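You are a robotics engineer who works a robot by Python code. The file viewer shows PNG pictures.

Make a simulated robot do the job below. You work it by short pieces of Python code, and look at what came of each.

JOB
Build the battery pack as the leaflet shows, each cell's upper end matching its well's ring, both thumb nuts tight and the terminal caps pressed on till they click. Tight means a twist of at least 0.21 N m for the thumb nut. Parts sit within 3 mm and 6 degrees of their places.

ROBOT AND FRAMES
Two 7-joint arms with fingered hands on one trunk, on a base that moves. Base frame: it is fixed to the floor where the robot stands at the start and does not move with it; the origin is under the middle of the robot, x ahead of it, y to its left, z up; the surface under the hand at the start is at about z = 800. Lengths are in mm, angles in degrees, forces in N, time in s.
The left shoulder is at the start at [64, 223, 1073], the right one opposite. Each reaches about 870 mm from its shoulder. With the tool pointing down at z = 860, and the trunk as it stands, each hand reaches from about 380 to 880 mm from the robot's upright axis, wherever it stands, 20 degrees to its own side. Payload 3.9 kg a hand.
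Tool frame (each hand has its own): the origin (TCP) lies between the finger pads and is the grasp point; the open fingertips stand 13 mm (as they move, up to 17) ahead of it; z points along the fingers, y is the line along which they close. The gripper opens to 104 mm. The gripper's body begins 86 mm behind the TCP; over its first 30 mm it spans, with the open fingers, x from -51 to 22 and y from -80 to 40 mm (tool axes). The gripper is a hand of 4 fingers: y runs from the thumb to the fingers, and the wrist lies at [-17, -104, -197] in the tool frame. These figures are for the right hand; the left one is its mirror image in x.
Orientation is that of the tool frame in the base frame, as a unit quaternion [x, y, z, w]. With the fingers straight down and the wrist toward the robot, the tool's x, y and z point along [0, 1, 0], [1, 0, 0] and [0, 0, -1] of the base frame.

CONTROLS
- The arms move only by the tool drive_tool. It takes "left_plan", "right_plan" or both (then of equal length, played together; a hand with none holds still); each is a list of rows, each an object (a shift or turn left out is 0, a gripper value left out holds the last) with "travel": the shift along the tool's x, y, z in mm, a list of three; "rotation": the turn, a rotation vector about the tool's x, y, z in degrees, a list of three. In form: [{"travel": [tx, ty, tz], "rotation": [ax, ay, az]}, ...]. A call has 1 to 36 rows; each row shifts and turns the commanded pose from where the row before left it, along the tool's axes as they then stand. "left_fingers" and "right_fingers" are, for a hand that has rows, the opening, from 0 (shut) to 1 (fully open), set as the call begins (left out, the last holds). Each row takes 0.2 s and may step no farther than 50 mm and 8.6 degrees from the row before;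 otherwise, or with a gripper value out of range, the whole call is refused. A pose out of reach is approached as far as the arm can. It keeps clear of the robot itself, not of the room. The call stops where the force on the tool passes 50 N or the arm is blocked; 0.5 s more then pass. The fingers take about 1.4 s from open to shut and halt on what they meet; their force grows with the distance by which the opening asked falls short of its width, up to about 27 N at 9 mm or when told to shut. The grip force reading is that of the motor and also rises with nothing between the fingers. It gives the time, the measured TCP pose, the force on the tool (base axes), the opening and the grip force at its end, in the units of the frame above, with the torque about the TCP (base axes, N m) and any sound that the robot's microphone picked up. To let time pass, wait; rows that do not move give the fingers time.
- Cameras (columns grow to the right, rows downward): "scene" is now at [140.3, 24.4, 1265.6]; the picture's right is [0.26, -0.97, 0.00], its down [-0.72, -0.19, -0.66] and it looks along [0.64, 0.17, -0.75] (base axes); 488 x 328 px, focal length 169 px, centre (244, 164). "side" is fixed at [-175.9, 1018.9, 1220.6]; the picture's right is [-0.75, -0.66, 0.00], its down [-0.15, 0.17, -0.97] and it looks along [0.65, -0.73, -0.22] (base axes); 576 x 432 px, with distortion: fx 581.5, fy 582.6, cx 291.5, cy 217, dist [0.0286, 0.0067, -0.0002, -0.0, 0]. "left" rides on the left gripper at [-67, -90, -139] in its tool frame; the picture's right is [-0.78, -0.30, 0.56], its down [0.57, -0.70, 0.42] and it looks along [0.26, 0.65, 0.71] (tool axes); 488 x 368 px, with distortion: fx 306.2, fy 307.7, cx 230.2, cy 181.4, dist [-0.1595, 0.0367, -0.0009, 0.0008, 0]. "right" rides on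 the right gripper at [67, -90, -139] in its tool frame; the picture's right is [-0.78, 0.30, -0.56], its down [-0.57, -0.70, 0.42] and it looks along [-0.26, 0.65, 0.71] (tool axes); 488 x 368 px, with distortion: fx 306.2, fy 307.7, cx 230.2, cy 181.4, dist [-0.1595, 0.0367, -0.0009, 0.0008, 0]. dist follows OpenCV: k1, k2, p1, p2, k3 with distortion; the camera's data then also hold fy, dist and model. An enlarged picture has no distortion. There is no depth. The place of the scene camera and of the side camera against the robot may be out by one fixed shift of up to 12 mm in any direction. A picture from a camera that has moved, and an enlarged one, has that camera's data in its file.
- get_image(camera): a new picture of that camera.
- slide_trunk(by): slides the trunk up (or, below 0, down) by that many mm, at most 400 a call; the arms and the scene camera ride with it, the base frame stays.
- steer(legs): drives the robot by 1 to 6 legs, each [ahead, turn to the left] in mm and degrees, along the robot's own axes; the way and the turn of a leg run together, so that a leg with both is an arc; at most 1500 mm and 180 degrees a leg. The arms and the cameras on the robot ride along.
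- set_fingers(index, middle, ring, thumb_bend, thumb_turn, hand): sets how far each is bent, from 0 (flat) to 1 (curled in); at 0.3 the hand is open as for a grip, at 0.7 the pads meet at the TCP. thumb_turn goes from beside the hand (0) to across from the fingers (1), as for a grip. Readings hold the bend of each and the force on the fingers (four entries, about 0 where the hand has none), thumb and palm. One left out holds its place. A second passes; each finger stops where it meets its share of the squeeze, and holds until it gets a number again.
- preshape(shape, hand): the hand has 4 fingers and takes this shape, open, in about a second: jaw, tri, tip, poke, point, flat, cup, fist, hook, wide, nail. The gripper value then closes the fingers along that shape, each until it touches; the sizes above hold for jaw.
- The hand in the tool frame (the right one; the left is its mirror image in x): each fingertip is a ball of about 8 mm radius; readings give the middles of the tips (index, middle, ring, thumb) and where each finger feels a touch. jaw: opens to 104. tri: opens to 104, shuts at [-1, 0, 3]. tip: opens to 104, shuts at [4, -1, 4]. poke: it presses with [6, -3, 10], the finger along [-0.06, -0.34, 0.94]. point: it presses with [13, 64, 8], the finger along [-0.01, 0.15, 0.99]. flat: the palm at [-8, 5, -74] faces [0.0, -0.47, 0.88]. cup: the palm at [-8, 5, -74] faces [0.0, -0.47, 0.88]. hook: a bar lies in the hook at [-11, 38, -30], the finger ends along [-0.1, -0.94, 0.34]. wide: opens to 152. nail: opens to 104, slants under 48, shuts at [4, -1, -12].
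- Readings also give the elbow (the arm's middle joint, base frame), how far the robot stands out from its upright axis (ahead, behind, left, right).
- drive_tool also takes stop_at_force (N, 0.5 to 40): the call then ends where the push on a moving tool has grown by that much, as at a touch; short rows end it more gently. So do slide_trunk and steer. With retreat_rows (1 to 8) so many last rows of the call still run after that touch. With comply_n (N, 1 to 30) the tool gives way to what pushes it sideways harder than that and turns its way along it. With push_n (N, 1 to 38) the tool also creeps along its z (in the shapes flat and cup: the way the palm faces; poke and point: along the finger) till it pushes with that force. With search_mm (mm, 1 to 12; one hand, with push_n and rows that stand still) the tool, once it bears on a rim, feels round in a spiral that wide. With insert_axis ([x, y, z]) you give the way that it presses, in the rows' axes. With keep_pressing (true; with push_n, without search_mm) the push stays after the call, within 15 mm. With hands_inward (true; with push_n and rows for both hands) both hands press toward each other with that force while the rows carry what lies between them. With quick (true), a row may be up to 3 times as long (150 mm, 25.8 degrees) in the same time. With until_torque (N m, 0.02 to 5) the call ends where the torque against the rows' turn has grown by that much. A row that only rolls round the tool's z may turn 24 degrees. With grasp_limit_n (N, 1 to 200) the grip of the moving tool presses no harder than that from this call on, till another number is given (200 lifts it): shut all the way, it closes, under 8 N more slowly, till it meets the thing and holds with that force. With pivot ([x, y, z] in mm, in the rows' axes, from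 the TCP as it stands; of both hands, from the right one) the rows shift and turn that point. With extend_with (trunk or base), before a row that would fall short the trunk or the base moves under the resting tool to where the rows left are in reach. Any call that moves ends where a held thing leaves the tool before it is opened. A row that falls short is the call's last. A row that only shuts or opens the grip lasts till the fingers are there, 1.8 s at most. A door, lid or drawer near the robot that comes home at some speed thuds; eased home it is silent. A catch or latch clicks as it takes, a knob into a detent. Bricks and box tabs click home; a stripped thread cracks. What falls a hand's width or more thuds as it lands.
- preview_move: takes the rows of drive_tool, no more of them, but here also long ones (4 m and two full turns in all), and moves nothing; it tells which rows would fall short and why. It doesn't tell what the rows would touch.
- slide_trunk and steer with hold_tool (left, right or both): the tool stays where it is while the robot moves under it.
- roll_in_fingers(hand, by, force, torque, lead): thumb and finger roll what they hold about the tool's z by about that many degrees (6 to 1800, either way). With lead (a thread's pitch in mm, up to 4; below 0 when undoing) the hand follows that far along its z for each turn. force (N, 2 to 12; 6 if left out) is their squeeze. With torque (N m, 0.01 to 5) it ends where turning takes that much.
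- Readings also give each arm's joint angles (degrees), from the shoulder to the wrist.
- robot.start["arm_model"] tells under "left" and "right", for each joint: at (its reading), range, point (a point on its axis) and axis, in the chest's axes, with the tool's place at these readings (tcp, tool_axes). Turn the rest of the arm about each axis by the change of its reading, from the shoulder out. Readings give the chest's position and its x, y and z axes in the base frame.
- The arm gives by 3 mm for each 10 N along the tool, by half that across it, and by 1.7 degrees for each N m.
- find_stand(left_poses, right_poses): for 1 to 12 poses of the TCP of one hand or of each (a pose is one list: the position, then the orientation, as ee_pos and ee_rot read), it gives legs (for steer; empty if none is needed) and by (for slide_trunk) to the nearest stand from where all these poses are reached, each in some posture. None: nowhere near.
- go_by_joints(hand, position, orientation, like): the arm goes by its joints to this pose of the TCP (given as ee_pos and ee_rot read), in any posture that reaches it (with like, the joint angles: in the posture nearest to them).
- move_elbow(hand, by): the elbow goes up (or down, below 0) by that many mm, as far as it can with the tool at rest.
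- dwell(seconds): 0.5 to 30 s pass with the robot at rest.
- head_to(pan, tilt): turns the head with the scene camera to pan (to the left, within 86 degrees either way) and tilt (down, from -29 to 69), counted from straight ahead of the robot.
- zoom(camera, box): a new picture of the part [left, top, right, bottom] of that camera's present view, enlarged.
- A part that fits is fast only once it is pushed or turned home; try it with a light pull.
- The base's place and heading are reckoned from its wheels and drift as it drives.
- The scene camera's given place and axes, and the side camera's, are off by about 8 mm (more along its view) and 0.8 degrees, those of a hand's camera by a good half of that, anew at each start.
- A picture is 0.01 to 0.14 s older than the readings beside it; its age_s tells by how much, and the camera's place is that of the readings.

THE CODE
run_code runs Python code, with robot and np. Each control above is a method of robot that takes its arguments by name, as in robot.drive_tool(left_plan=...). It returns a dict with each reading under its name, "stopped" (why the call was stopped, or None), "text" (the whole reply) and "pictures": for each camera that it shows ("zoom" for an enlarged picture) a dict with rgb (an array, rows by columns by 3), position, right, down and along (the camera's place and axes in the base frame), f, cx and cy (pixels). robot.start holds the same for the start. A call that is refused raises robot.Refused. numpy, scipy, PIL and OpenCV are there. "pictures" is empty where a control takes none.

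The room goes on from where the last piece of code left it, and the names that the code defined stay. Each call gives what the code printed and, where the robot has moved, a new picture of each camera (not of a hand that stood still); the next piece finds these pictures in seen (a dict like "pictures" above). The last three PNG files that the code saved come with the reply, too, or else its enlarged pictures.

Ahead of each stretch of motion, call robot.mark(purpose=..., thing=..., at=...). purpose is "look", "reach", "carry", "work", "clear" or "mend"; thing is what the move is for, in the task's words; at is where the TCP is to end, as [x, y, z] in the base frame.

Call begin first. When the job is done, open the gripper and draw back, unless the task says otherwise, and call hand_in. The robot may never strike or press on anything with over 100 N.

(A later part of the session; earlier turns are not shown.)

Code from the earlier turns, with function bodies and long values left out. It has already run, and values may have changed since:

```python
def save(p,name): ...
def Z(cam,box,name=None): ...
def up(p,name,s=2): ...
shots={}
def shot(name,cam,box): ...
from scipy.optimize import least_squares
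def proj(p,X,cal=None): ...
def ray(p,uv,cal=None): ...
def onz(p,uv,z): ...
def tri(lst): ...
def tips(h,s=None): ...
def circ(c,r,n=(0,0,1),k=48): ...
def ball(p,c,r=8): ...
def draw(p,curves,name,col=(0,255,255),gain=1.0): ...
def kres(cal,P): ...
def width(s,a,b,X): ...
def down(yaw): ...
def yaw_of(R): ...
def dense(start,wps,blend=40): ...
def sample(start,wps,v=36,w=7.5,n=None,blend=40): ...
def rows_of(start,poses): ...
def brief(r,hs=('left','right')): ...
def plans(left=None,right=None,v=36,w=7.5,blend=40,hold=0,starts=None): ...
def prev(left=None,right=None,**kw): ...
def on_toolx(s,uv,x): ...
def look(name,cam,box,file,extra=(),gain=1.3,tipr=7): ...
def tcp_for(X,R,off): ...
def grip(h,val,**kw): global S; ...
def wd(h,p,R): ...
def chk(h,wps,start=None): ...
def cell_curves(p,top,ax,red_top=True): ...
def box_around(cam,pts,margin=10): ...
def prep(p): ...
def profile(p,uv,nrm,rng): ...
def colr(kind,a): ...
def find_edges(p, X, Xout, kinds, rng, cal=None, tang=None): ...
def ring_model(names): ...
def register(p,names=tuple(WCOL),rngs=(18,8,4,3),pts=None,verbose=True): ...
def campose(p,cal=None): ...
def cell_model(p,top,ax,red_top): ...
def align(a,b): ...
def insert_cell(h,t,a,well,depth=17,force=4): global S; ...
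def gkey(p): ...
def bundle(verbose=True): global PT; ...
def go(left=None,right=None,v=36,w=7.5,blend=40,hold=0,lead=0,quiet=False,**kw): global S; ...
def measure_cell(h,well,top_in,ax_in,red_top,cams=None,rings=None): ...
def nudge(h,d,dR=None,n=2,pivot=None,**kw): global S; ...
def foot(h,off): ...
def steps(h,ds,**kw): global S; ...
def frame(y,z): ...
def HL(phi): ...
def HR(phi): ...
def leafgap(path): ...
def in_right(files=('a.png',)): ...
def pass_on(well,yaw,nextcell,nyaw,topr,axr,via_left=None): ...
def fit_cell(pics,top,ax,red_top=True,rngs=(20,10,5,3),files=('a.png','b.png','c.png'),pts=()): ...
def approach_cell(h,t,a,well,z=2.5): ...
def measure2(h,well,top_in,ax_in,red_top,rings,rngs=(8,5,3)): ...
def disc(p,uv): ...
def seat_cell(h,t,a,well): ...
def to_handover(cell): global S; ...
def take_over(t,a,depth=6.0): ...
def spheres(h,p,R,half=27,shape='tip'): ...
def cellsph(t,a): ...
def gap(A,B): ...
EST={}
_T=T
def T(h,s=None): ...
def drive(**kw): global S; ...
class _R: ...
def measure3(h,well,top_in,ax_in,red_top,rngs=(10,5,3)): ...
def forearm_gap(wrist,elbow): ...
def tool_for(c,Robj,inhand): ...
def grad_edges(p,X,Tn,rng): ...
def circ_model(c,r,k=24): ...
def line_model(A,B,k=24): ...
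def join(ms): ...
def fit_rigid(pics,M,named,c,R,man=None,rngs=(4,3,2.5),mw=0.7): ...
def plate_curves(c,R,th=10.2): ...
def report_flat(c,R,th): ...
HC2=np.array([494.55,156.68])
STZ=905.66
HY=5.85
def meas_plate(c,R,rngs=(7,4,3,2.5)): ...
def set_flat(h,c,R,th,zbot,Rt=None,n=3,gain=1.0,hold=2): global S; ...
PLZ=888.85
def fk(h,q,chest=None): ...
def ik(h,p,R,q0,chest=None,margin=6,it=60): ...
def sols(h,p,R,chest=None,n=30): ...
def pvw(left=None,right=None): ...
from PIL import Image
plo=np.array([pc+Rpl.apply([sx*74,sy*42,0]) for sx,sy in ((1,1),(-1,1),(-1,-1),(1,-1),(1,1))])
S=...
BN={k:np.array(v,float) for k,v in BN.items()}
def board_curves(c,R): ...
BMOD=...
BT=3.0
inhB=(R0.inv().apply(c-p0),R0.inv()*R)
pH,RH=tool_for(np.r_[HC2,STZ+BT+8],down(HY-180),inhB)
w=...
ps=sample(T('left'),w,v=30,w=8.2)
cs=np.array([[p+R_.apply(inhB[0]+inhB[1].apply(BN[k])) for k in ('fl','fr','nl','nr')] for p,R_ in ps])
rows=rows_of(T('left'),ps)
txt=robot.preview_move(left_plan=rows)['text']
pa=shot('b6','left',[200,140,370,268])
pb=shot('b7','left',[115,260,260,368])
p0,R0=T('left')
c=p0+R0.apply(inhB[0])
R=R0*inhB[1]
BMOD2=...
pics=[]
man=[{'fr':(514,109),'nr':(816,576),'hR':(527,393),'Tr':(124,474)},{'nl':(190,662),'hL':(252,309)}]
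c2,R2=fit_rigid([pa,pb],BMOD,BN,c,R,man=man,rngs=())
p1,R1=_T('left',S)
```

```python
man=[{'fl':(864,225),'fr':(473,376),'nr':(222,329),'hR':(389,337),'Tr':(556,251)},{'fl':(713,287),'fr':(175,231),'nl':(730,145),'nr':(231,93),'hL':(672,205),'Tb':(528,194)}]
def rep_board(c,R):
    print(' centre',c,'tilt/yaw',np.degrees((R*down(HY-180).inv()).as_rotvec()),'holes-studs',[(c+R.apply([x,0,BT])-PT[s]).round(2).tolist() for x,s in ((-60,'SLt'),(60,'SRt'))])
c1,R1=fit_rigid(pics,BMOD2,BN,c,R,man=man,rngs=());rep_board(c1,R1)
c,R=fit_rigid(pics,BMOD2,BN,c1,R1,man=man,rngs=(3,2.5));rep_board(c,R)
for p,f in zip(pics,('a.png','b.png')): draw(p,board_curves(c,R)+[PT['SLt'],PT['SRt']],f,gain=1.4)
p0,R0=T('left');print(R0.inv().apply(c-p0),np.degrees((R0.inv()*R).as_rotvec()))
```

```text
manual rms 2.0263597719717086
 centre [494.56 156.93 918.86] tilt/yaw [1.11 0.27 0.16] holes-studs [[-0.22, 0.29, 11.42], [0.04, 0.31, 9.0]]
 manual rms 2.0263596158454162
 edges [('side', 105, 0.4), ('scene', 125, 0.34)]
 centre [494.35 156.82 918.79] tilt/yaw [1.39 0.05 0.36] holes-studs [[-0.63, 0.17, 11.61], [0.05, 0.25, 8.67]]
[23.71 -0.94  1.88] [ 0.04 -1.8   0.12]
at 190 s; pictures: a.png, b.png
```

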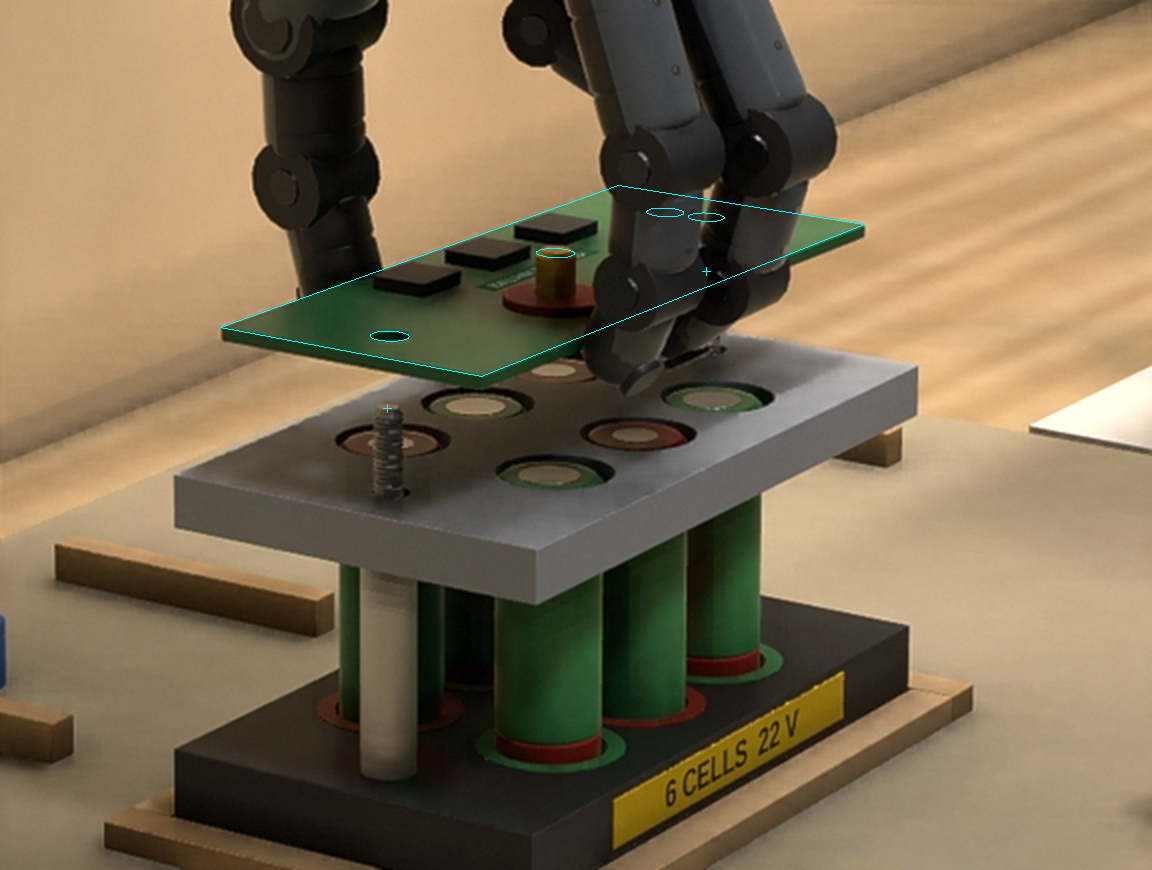

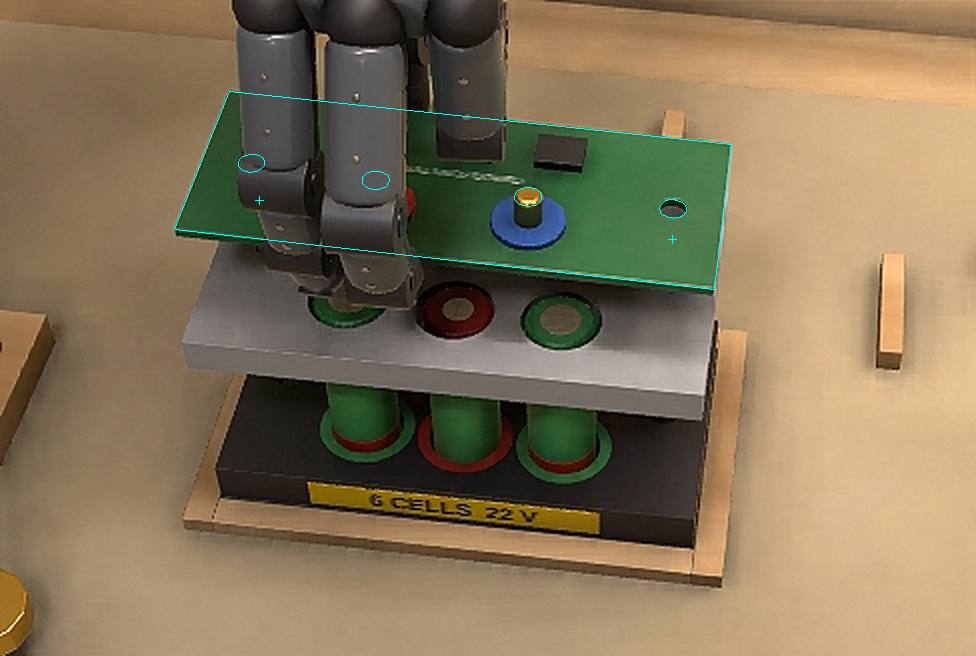

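```python
def meas_board(c,R,rngs=(5,3,2.5)):
    pics=[]
    for cam,b in (('side',[280,210,382,300]),('scene',[192,120,273,182])):
        p=shot('p_'+cam,cam,b);register(p,verbose=False);pics.append(p)
    c,R=fit_rigid(pics,BMOD2,BN,c,R,rngs=rngs);rep_board(c,R)
    for p,f in zip(pics,('a.png','b.png')): draw(p,board_curves(c,R)+[PT['SLt'],PT['SRt']],f,gain=1.4)
    return c,R
c,R=set_flat('left',c,R,BT,STZ+2.0,Rt=down(HY-180),n=3,gain=0.85)
c,R=meas_board(c,R)
```

```text
t 192.7 stopped None
left [491.2 179.3 911.9] yaw -174.2 z [0.003, -0.024, -1.0] F [-0.9, 0.3, 0.1] M [0.01, 0.02, -0.02] w 53.6 g 14.3
   tips [-10.2, 33.2, 4.0] [-0.7, -37.0, 3.6] ff [7.1, 6.5, 0.0, 0.0, 13.5, 0.0] q [81.9, 60.5, -68.0, 94.4, 129.7, -111.0, -116.0]
  >> left_touch: [[-10.2, 27.7, 4.2], [11.5, 28.5, 4.4], -, [-0.5, -31.9, 2.8]]
  >> left joints allow a turn about the tool's z of: [70.0, -270.0]
 edges [('side', 99, 0.37), ('scene', 121, 0.34)]
 centre [495.74 156.33 909.69] tilt/yaw [ 0.53 -0.25 -0.06] holes-studs [[1.21, -0.31, 1.58], [1.03, -0.35, 0.48]]
at 194 s; pictures: scene, left, side, a.png, b.png
```

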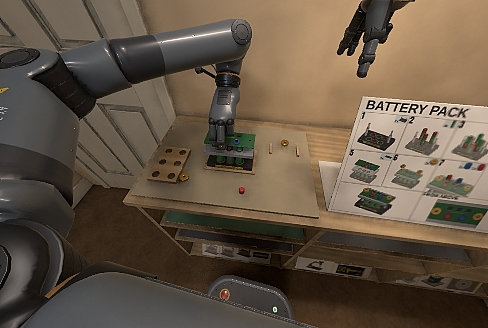

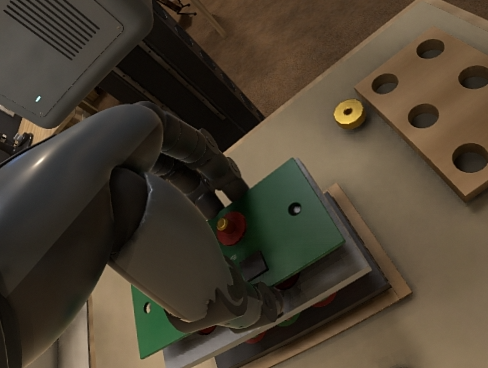

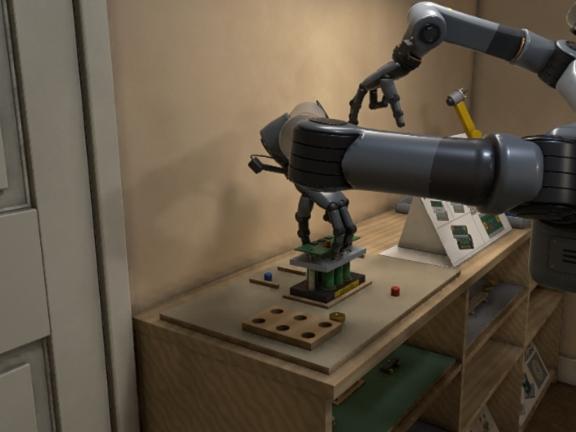

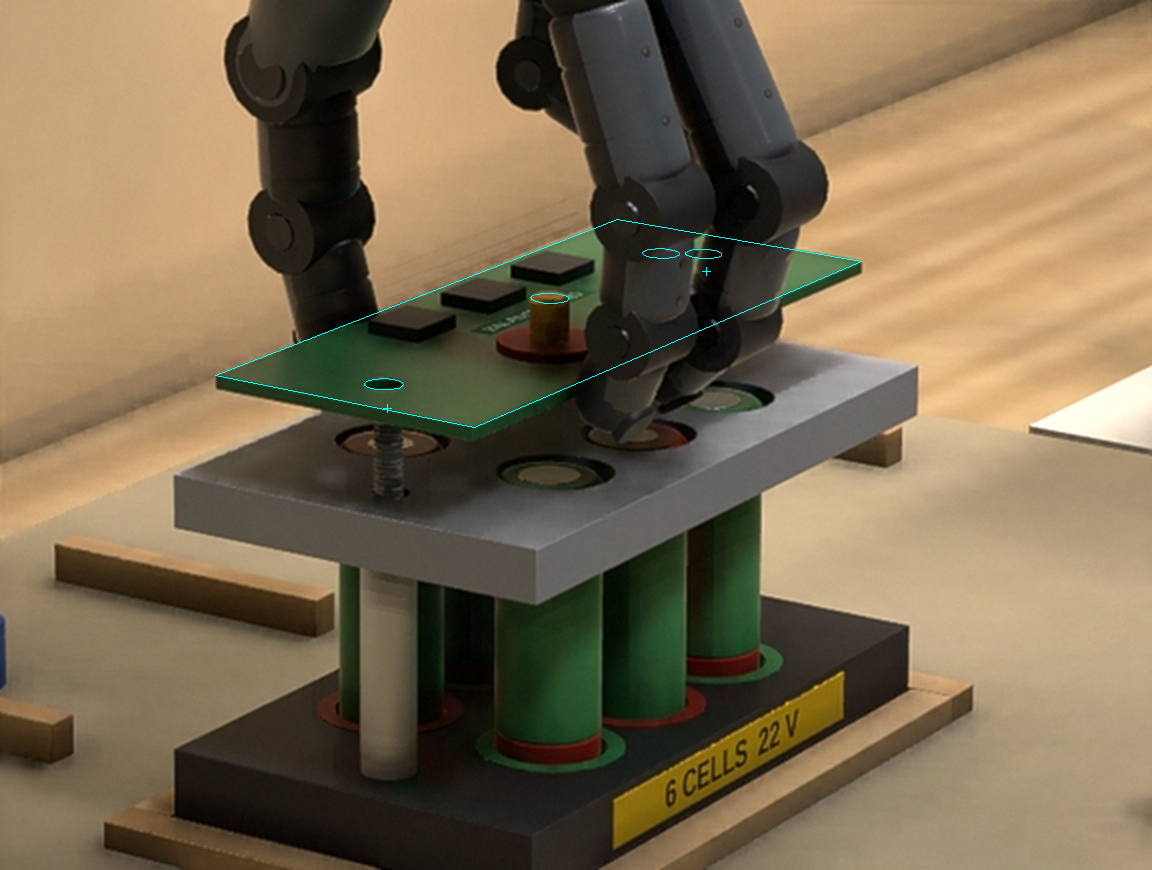

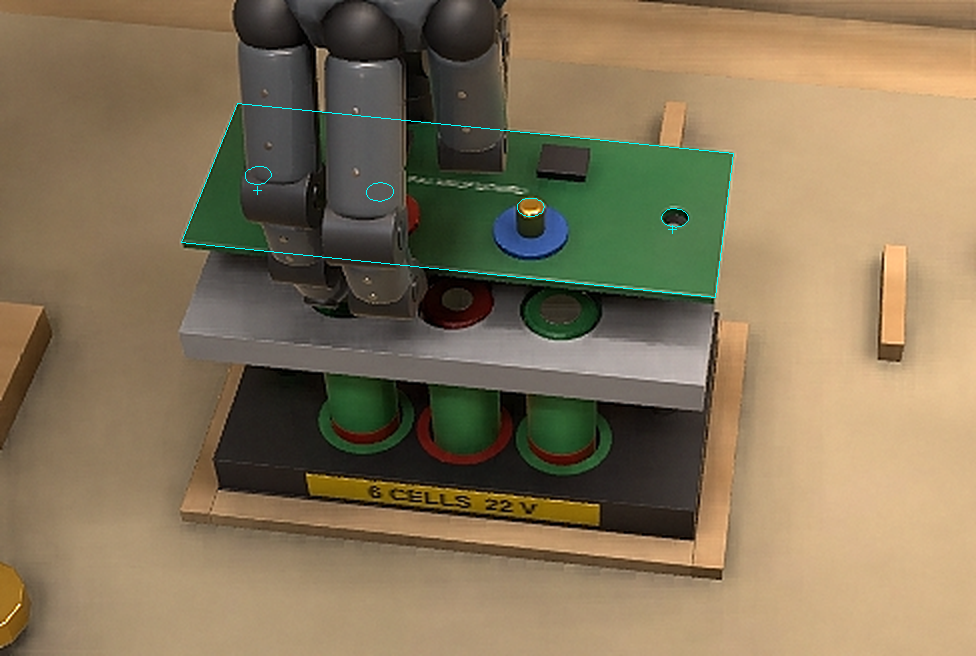

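```python
steps('left',[[-1.0,0.3,0.2],[-0.1,0,0],[0,0,-1],[0,0,-1.5],[0,0,-2],[0,0,-2],[0,0,-2],[0,0,-2],[0,0,-1.5],[0,0,-1.5]],stop_at_force=2.5)
p0,R0=T('left');
c,R=meas_board(np.r_[HC2,c[2]-(911.9-p0[2])],R)
```

```text
t 198.8 stopped stopped in row 9 (left hand): the force on the tool changed by as much as was asked; the commanded pose now lies on the row's line, as far along as the tool got
left [490.2 179.2 902.5] yaw -174.2 z [0.003, -0.024, -1.0] F [0.3, -0.4, 1.1] M [0.07, 0.0, 0.01] w 54.0 g 13.6
   tips [-9.4, 31.3, 4.8] [-0.4, -39.2, 3.1] ff [8.7, 5.8, 0.0, 0.1, 14.3, 0.0] q [80.8, 60.6, -68.0, 95.3, 128.9, -110.1, -116.1]
  >> left_touch: [[-9.7, 28.0, 5.1], [11.8, 26.4, 3.6], -, [-1.7, -33.5, 3.7]]
  >> left joints allow a turn about the tool's z of: [70.0, -150.0]
  >> stopped in row 9 (left hand): the force on the tool changed by as much as was asked; the commanded pose now lies on the row's line, as far along as the tool got
 edges [('side', 102, 0.26), ('scene', 117, 0.32)]
 centre [493.74 156.34 900.22] tilt/yaw [-0.49 -0.03 -0.01] holes-studs [[-0.85, -0.36, -8.94], [-0.94, -0.39, -7.94]]
at 201 s; pictures: scene, left, side, a.png, b.png
```

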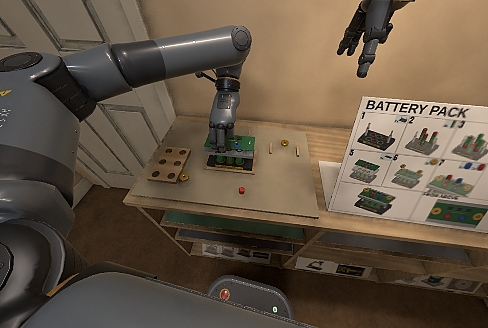

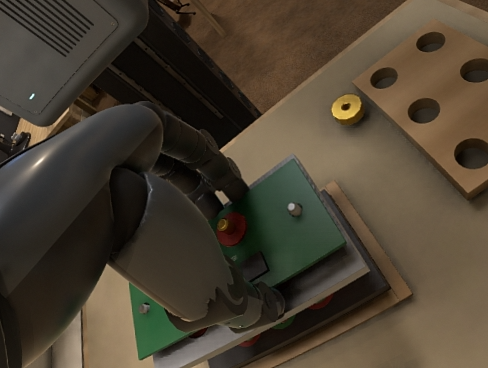

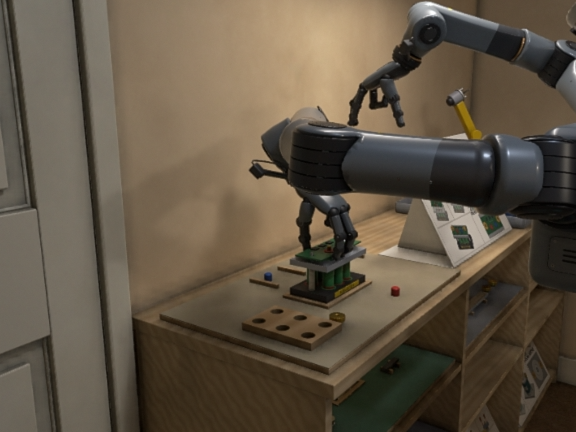

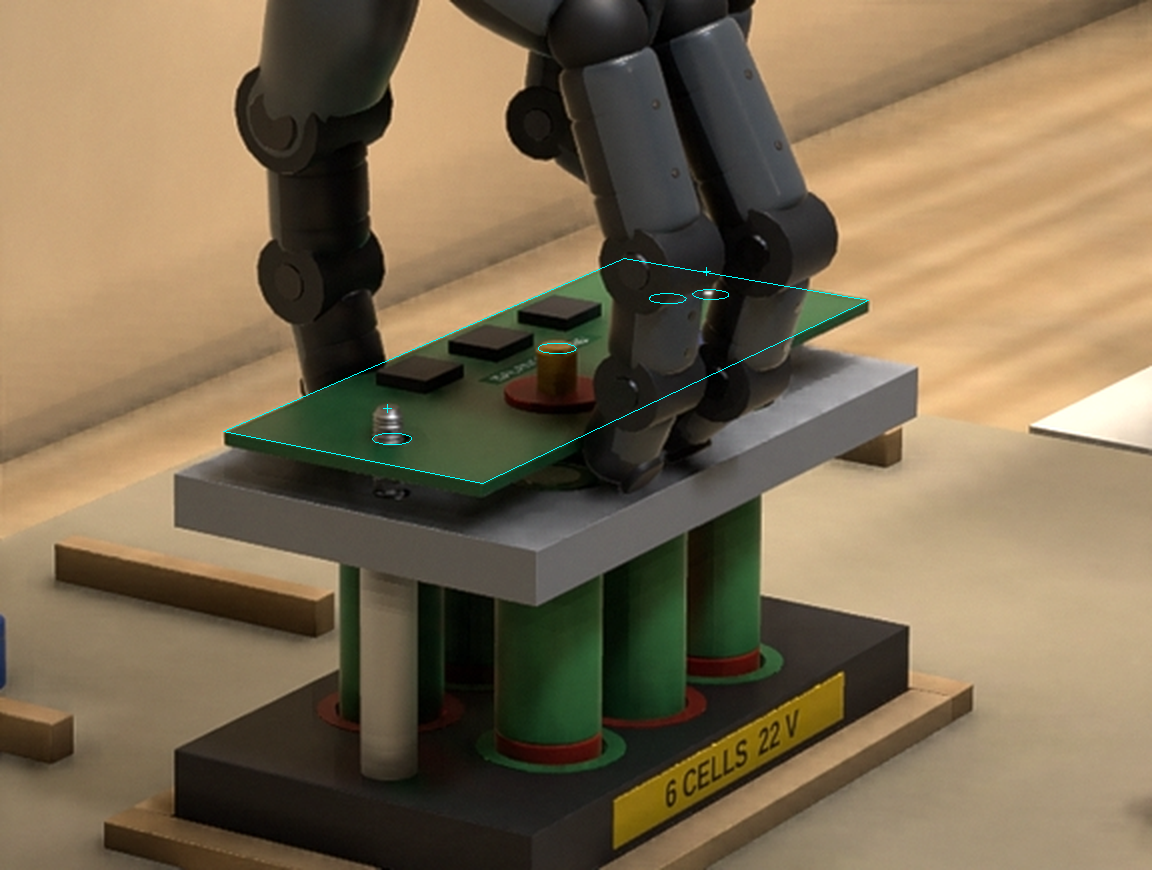

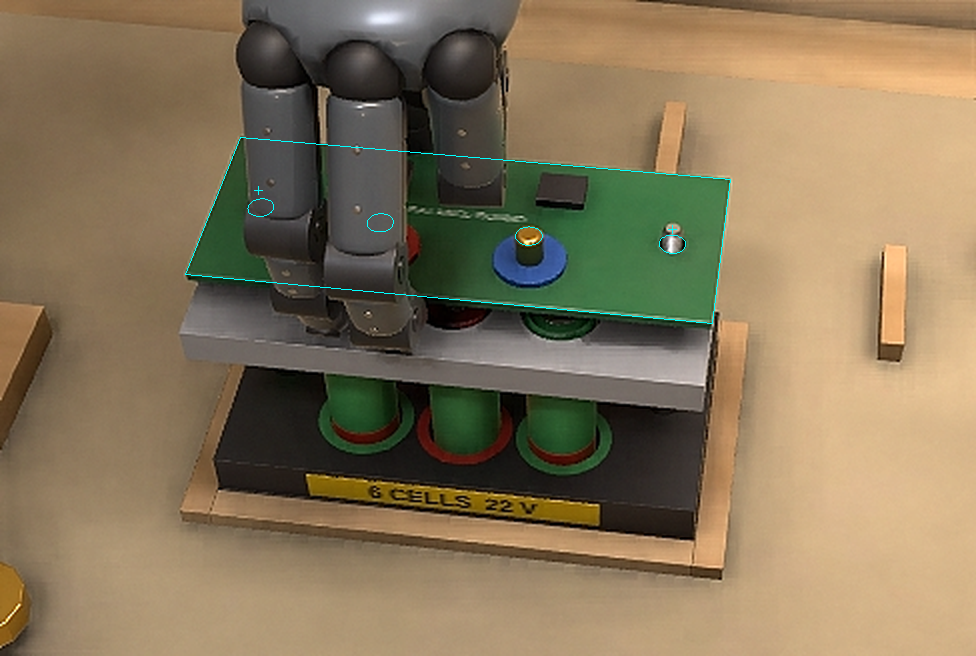

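```python
p=shot('n1a','left',[305,79,387,141]);draw(p,[PT['N1']],'a.png',gain=1.2)
p=shot('n1s','side',[290,281,386,353]);draw(p,[PT['N1']],'b.png',gain=1.6)
p=shot('stL','left',[254,178,336,240]);draw(p,[PT['SLt']],'c.png',gain=1.5)
```

```text
at 205 s; pictures: a.png, b.png, c.png
```

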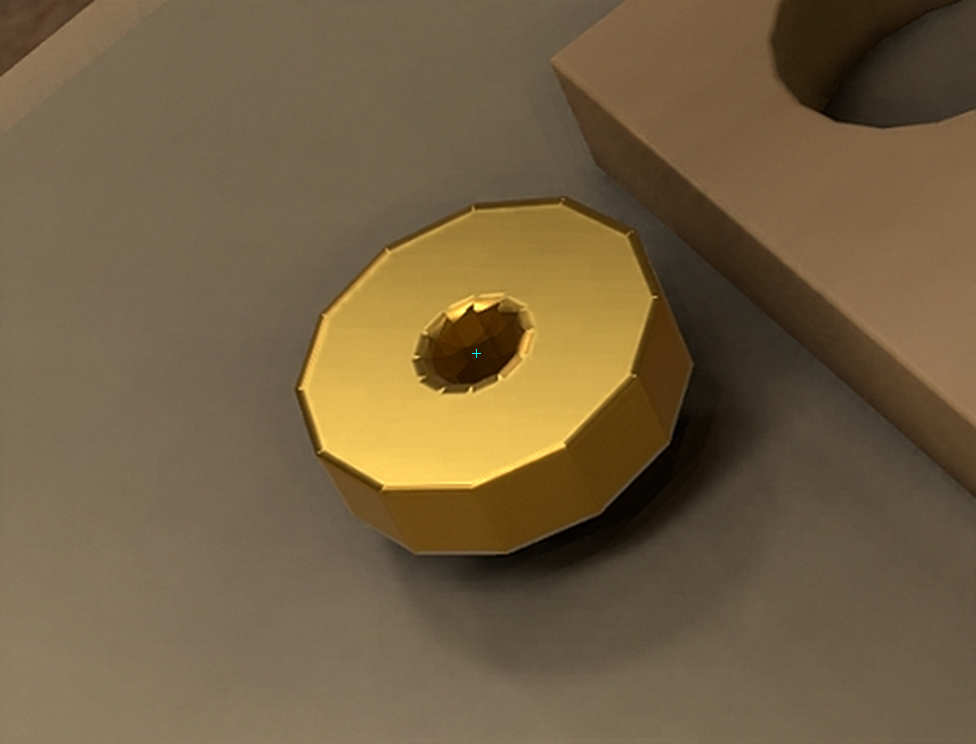

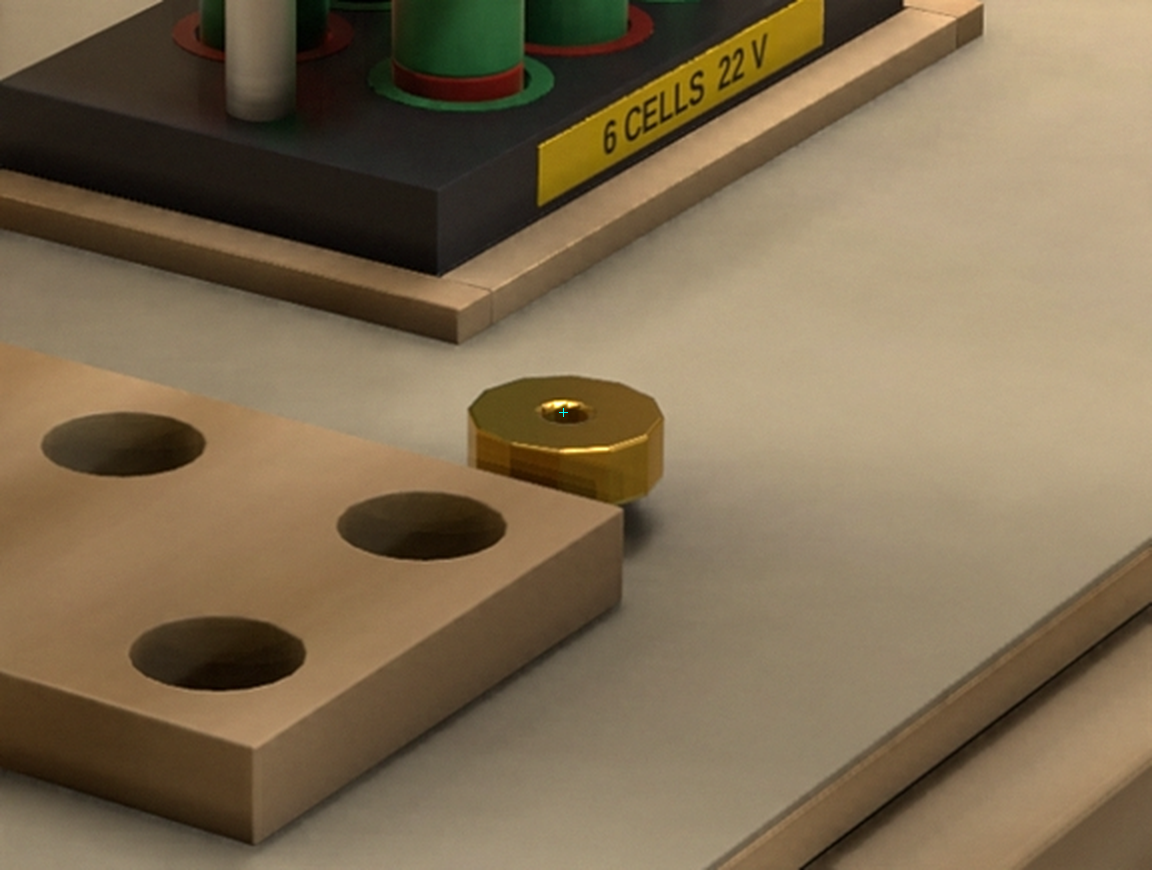

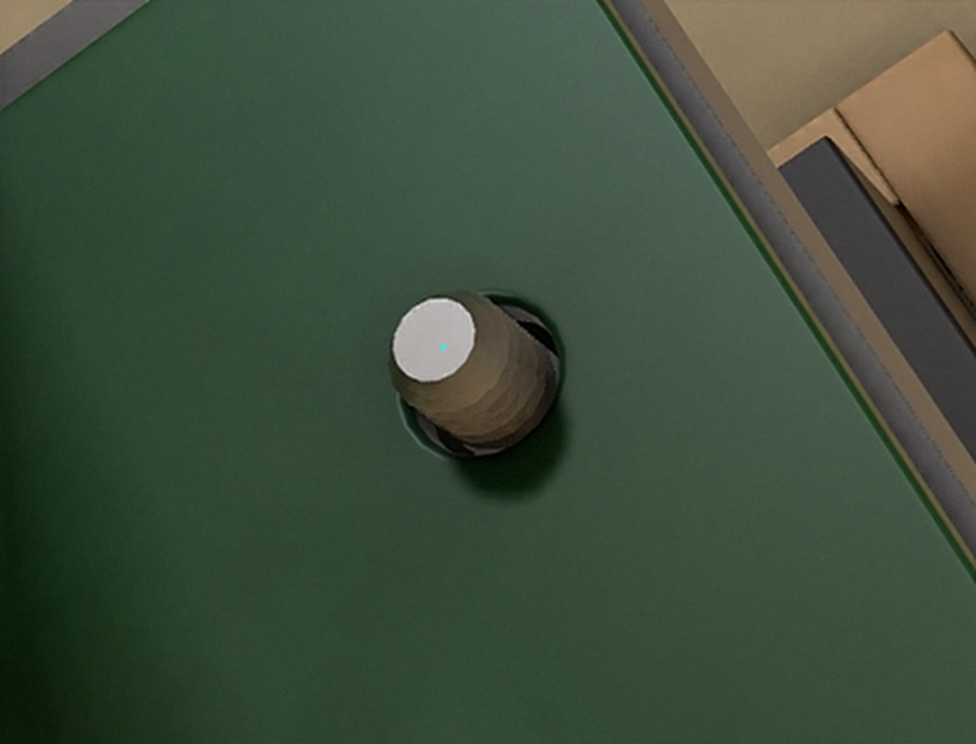

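```python
NV={'n1a':([(563,199),(630,234),(656,296),(636,378),(567,446),(472,486),(383,489),(320,454),(298,388),(322,315),(387,249),(473,206)],{2:(693,366),3:(670,440),4:(603,511),5:(507,552),6:(415,553),7:(350,517)}),
 'n2b':([(558,114),(681,166),(737,273),(709,400),(610,513),(466,572),(322,568),(213,503),(169,402),(196,286),(286,185),(414,123)],{2:(772,362),3:(750,488),4:(652,598),5:(510,655),6:(367,648),7:(258,580)}),
 'n2':([(524,204),(623,257),(673,350),(654,455),(576,542),(460,586),(337,578),(246,517),(207,427),(228,330),(299,250),(405,202)],{2:(699,410),3:(684,513),4:(608,600),5:(492,641),6:(369,629),7:(278,570)})}
def nutv(x,k,dz=0):
    a=np.radians(x[4]-30*k);return np.array([x[0]+x[3]*np.cos(a),x[1]+x[3]*np.sin(a),x[2]-dz])
def fitnut(names,c0,extra=None,zp=None):
    p=shots[names[0]];v0=onz(p,NV[names[0]][0][0],c0[2])-c0;ph=np.degrees(np.arctan2(v0[1],v0[0]))
    def res(x):
        r=[]
        for n in names:
            p=shots[n]
            for k,uv in enumerate(NV[n][0]): r.append((proj(p,nutv(x,k,0.3))-uv)/3)
            for k,uv in NV[n][1].items(): r.append((proj(p,nutv(x,k,x[5]-0.3))-uv)/3)
        if extra: r.append(proj(extra[0],x[:3])-extra[1])
        if zp: r.append([(x[2]-zp)*10])
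        return np.concatenate(r)
    s=least_squares(res,np.r_[c0,13.8,ph,9]);print(names,s.x,'rms',np.sqrt((s.fun**2).mean())*3,'flat normals at',(s.x[4]+15)%30);return s.x
x1=fitnut(['n1a'],PT['N1'],extra=(shots['n1s'],(566,410)));x1b=fitnut(['n1a'],PT['N1'],zp=828.4)
x2=fitnut(['n2b'],PT['N2'],zp=828.4);x2b=fitnut(['n2'],PT['N2'],zp=828.4);x2c=fitnut(['n2b','n2'],PT['N2'])
print(S['chest position'])
for yaw in (-150,-162,-175):
    print(yaw);pvw(left=[(T('left')[0]+[0,0,60],T('left')[1]),(np.array([384,275,950.]),down(yaw)),(np.array([384,275,826.]),down(yaw))])
    print([(round(a),q.round().tolist(),e.round().tolist()) for a,q,e in sols('left',np.array([384,275,826.]),down(yaw))[:2]])
```

```text
['n1a'] [383.14 275.57 828.86  13.77 123.54   9.52] rms 2.0296255390833244 flat normals at 18.543820417180882
['n1a'] [382.71 275.6  828.4   13.8  123.56   9.57] rms 1.9688112071793054 flat normals at 18.563040688727057
['n2b'] [613.42 -13.67 828.4   14.01 -55.34   9.88] rms 1.9759236073255209 flat normals at 19.66312887081063
['n2'] [610.67 -14.05 828.4   13.82 -55.28   9.92] rms 1.5700507538545638 flat normals at 19.72206899747396
['n2b', 'n2'] [602.15 -12.24 845.37  12.42 -55.31   8.85] rms 7.230489010170977 flat normals at 19.687629557349645
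[1.5, 0.1, 1069.0]
-150
every row is in reach
left fingertips at the last pose, as now bent (base frame): [[350.0, 268.0, 822.0], [360.0, 249.0, 822.0], [402.0, 252.0, 890.0], [417.0, 295.0, 823.0]]
[(31, [90.0, 89.0, -111.0, 104.0, -49.0, 84.0, 47.0], [210.0, 474.0, 1157.0]), (15, [40.0, 82.0, -49.0, 101.0, -64.0, 100.0, 58.0], [192.0, 491.0, 1055.0])]
-162
every row is in reach
left fingertips at the last pose, as now bent (base frame): [[350.0, 275.0, 822.0], [355.0, 255.0, 822.0], [397.0, 248.0, 890.0], [420.0, 287.0, 823.0]]
[(25, [100.0, 84.0, -122.0, 103.0, -49.0, 86.0, 37.0], [230.0, 458.0, 1175.0]), (22, [72.0, 88.0, -77.0, 121.0, 128.0, -93.0, -117.0], [211.0, 479.0, 1131.0])]
-175
every row is in reach
left fingertips at the last pose, as now bent (base frame): [[350.0, 282.0, 822.0], [351.0, 261.0, 822.0], [391.0, 246.0, 890.0], [422.0, 279.0, 823.0]]
[(19, [106.0, 79.0, -128.0, 103.0, -51.0, 87.0, 28.0], [246.0, 441.0, 1191.0]), (17, [75.0, 83.0, -90.0, 103.0, -62.0, 98.0, 36.0], [232.0, 470.0, 1123.0])]
at 211 s; pictures: scene, side
```

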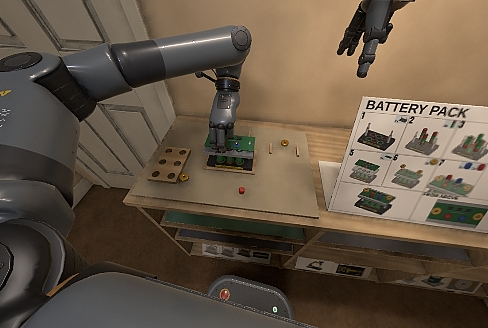

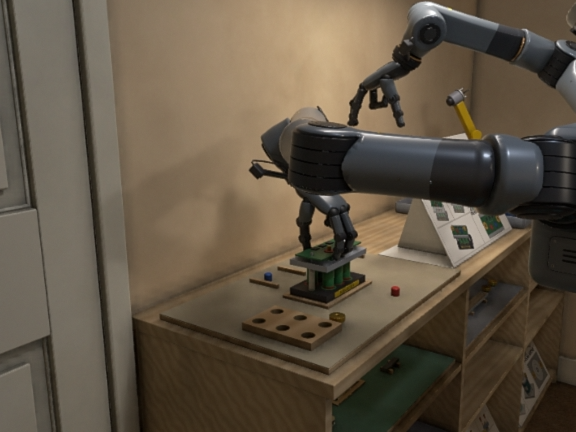

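```python
N1=np.array([383.1,275.6,828.5]);N2=np.array([611.5,-14.0,828.4])
robot.mark(purpose='clear',thing='green board',at=[440,230,960])
S=robot.drive_tool(left_plan=[{'travel':[0,0,-0.8]},{'travel':[0,0,0]},{'travel':[0,0,0]}],left_fingers=0.70);brief(S,['left'])
p0,R0=T('left')
go(left=[(p0+[0,0,40],R0,15),(np.array([420,245,950.]),down(-158))],v=30)
c,R=meas_board(np.r_[HC2,PLZ+BT],down(HY-180))
```

```text
t 213.3 stopped None
left [490.7 179.2 902.4] yaw -174.2 z [0.003, -0.024, -1.0] F [0.2, 0.4, 0.0] M [0.02, 0.01, 0.0] w 75.0 g 0.0
   tips [-10.8, 44.1, 4.1] [-0.2, -44.9, 3.0] ff [0.0, 0.0, 0.0, 0.1, 0.0, 0.1] q [80.9, 60.5, -68.0, 95.2, 128.9, -110.2, -116.0]
  >> left joints allow a turn about the tool's z of: [70.0, -150.0]
t 215.5 stopped None
left [417.9 244.8 951.9] yaw -157.8 z [-0.001, -0.004, -1.0] F [-0.3, -0.9, 0.0] M [-0.01, 0.01, -0.03] w 75.0 g 0.1
   tips [-10.8, 44.1, 4.1] [-0.2, -44.9, 3.0] ff [0.0, 0.1, 0.0, 0.0, 0.1, 0.1] q [83.8, 84.2, -68.9, 111.6, 141.3, -105.1, -105.7]
  >> left joints allow a turn about the tool's z of: [80.0, -110.0]
   err left [-2.1 -0.2  1.9] [-0.25  0.03  0.17]
 edges [('side', 149, 0.46), ('scene', 157, 0.34)]
 centre [494.   156.69 891.85] tilt/yaw [ 0.11 -0.09  0.05] holes-studs [[-0.65, 0.02, -16.68], [-0.61, -0.0, -16.93]]
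at 217 s; pictures: scene, left, side, a.png, b.png
```

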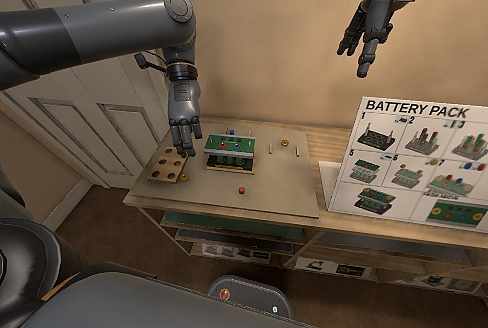

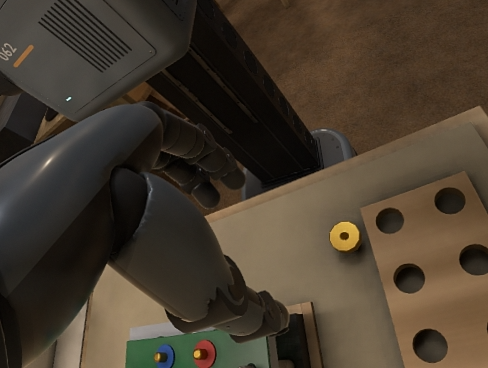

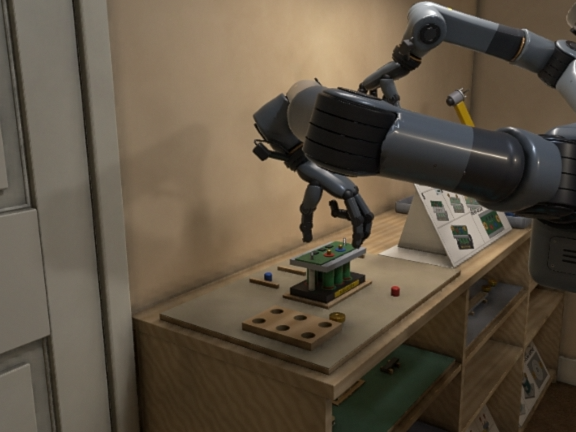

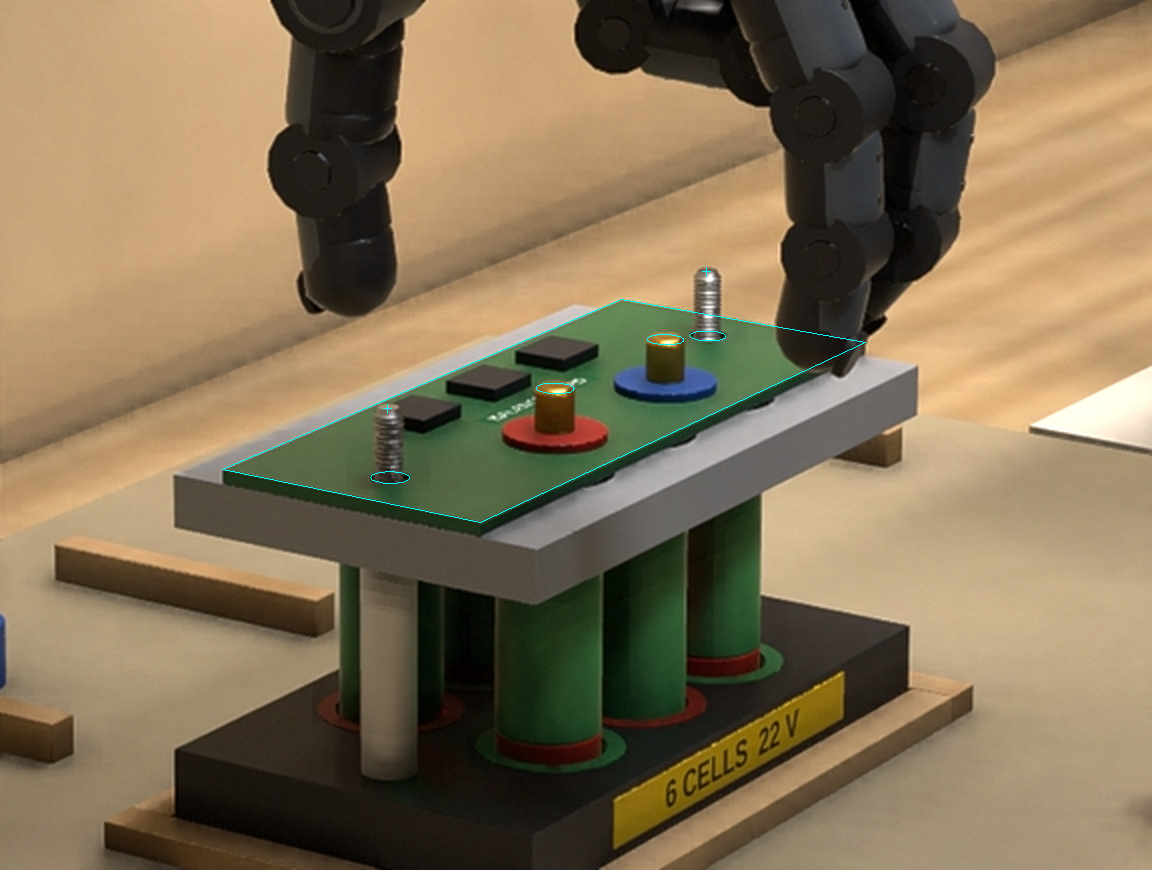

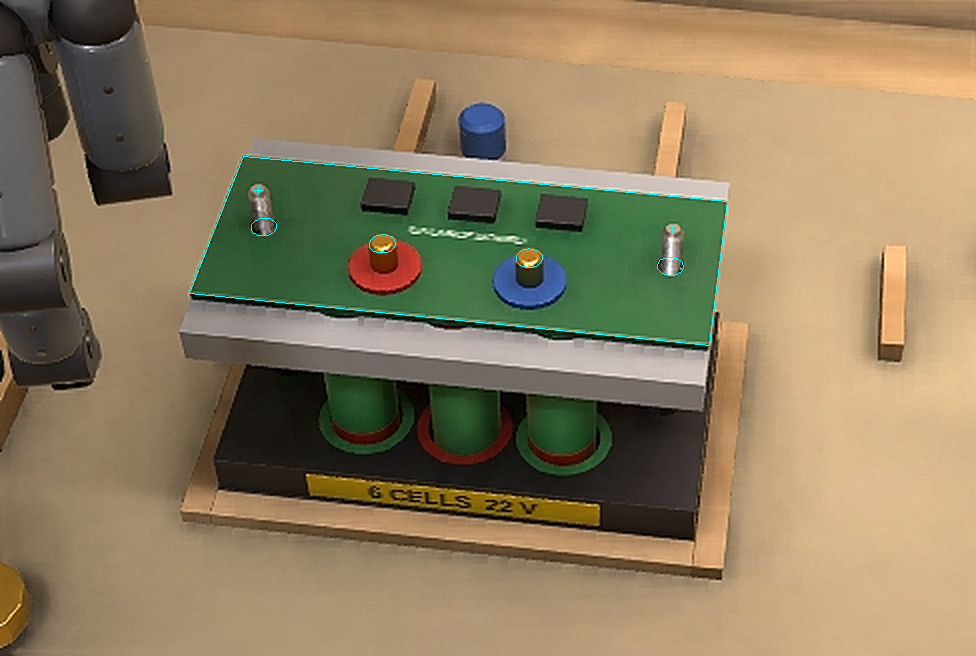

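```python
BCN,BRN=c.copy(),R
p=shots['p_side']
from scipy.ndimage import map_coordinates
for s in ('SLt','SRt'):
    zs=np.arange(893.5,904,0.05);prof=0
    for off in np.linspace(-1.2,1.2,7):
        X=np.c_[np.full_like(zs,PT[s][0]-1.8+off*0.75),np.full_like(zs,PT[s][1]+2.0+off*0.66),zs];uv=proj(p,X)/2
        prof=prof+map_coordinates(p['rgb'].astype(float).mean(2),[uv[:,1]-.5,uv[:,0]-.5],order=1)
    prof=prof-np.polyval(np.polyfit(zs-900,prof,3),zs-900)
    per=np.arange(0.7,3.5,0.02);amp=[abs((prof*np.exp(2j*np.pi*zs/q)).sum()) for q in per];print(s,per[np.argsort(amp)[::-1][:5]])
im=Image.fromarray(p['rgb']).crop((150,180,240,260)).resize((900,800),Image.LANCZOS);im.save('a.png')
robot.mark(purpose='reach',thing='left thumb nut',at=[383.,276.,827.5])
S=robot.preshape(shape='tip',hand='left');EST.clear();brief(S,['left']);print(S['left_fingertips'])
```

```text
SLt [2.26 2.24 2.28 2.22 2.3 ]
SRt [2.56 2.58 2.54 2.6  2.52]
t 219.2 stopped None
left [418.1 244.8 951.8] yaw -158.0 z [-0.001, -0.002, -1.0] F [-0.1, 0.4, -0.2] M [0.0, 0.04, 0.0] w 92.0 g 0.0
   tips [-12.1, 57.5, 3.0] [-0.3, -60.4, 0.2] ff [0.0, 0.0, 0.0, 0.0, 0.0, 0.1] q [83.8, 84.1, -68.9, 111.5, 141.3, -105.1, -105.7]
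[[-12.1, 57.5, 3.0], [11.0, -4.4, -42.7], [30.0, -6.6, -54.0], [-0.3, -60.4, 0.2]]
at 220 s; pictures: scene, left, side, a.png
```

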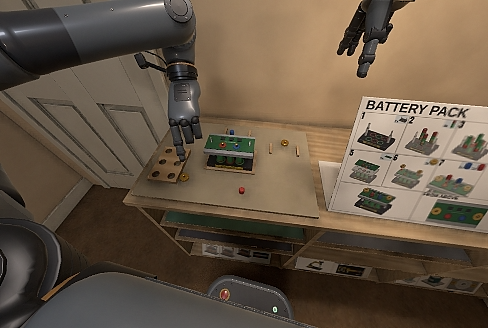

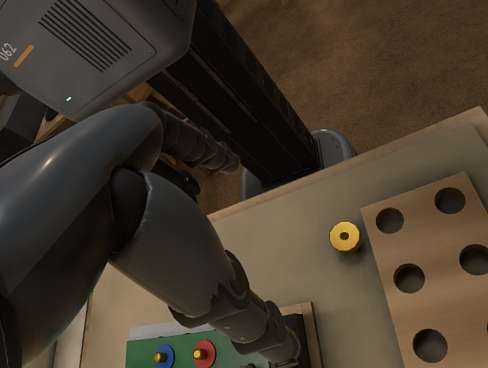

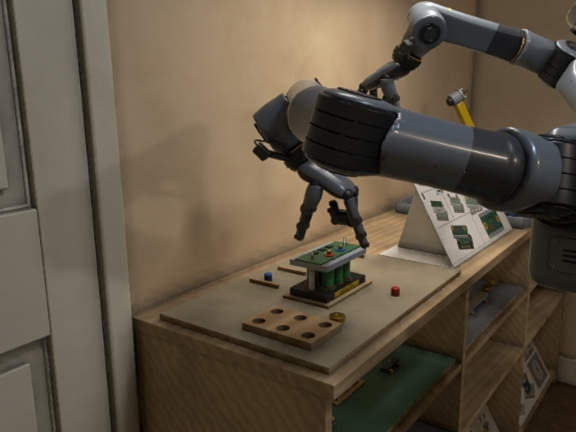

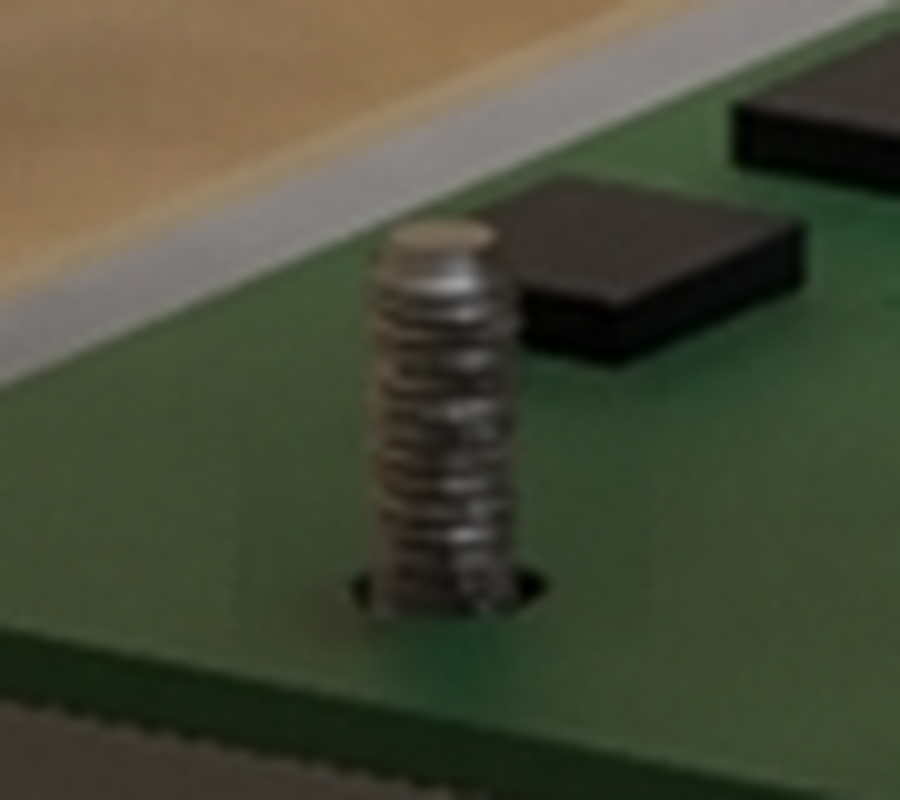

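```python
PNL=np.array([-4.0,-1.2,3.5])
Rn=down(-150.5);pN=tcp_for(N1-[0,0,4.3],Rn,PNL);print(pN)
go(left=[(pN+[0,0,65],Rn,25),(pN+[0,0,24],Rn)],v=24,hold=2,left_fingers=0.37)
t=tips('left');print(t, (t[0]+t[3])/2, np.degrees(np.arctan2(*(t[3]-t[0])[[1,0]])))
rack=np.array([PT[k] for k in ('Rnl','Rnr','Rfr','Rfl')])
def nutcurve(x,dz=0): return np.array([nutv(x,k,dz) for k in range(13)])
x1=np.r_[N1,13.8,123.55,9.7]
p=look('n1h','left',[170,150,370,300],'a.png',extra=[rack,nutcurve(x1)]+[ball(shots['n1a'],q-[0,0,24],8) for q in t[[0,3]]],gain=1.4)
p=look('n1hs','side',[290,265,386,337],'b.png',extra=[nutcurve(x1)],gain=1.5)
```

```text
[384.03 271.53 827.7 ]
t 223.6 stopped None
left [384.1 270.7 850.5] yaw -150.4 z [0.001, 0.002, -1.0] F [-0.3, -0.2, -0.6] M [-0.01, -0.01, 0.01] w 39.2 g 0.1
   tips [-8.8, 25.4, 4.9] [-0.3, -27.5, 2.9] ff [0.0, 0.1, 0.0, 0.0, 0.0, 0.0] q [71.8, 91.4, -72.8, 120.9, 133.0, -90.8, -108.3]
  >> left joints allow a turn about the tool's z of: [90.0, -90.0]
   err left [ 0.07 -0.83 -1.2 ] [ 0.1  -0.06  0.09]
[[357.67 265.82 845.56]
 [392.88 263.79 895.6 ]
 [405.42 248.36 903.58]
 [407.87 284.54 847.65]] [382.77 275.18 846.61] 20.455072521959174
n1h {'Cnr': (573, 261), 'N1': (458, 489), 'Rnr': (597, 313)}
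n1hs {'BhL': (15, 97), 'Bnl': (99, 154), 'Cmr': (120, 259), 'Cnl': (216, 443), 'Cnr': (423, 331), 'Hfr': (485, 33), 'Hnl': (438, 381), 'Hnr': (904, 121), 'N1': (564, 604), 'P1': (970, 12), 'P4': (1139, 58), 'Pfl': (722, 38), 'PhL': (952, 70), 'Pnl': (1094, 144), 'Rnr': (623, 701), 'SLs': (260, 25), 'Wfl': (264, 224), 'Wfm': (368, 172), 'Wfr': (466, 121), 'Wnl': (461, 270), 'Wnm': (563, 216), 'Wnr': (660, 163)}
at 226 s; pictures: scene, left, side, a.png, b.png
```

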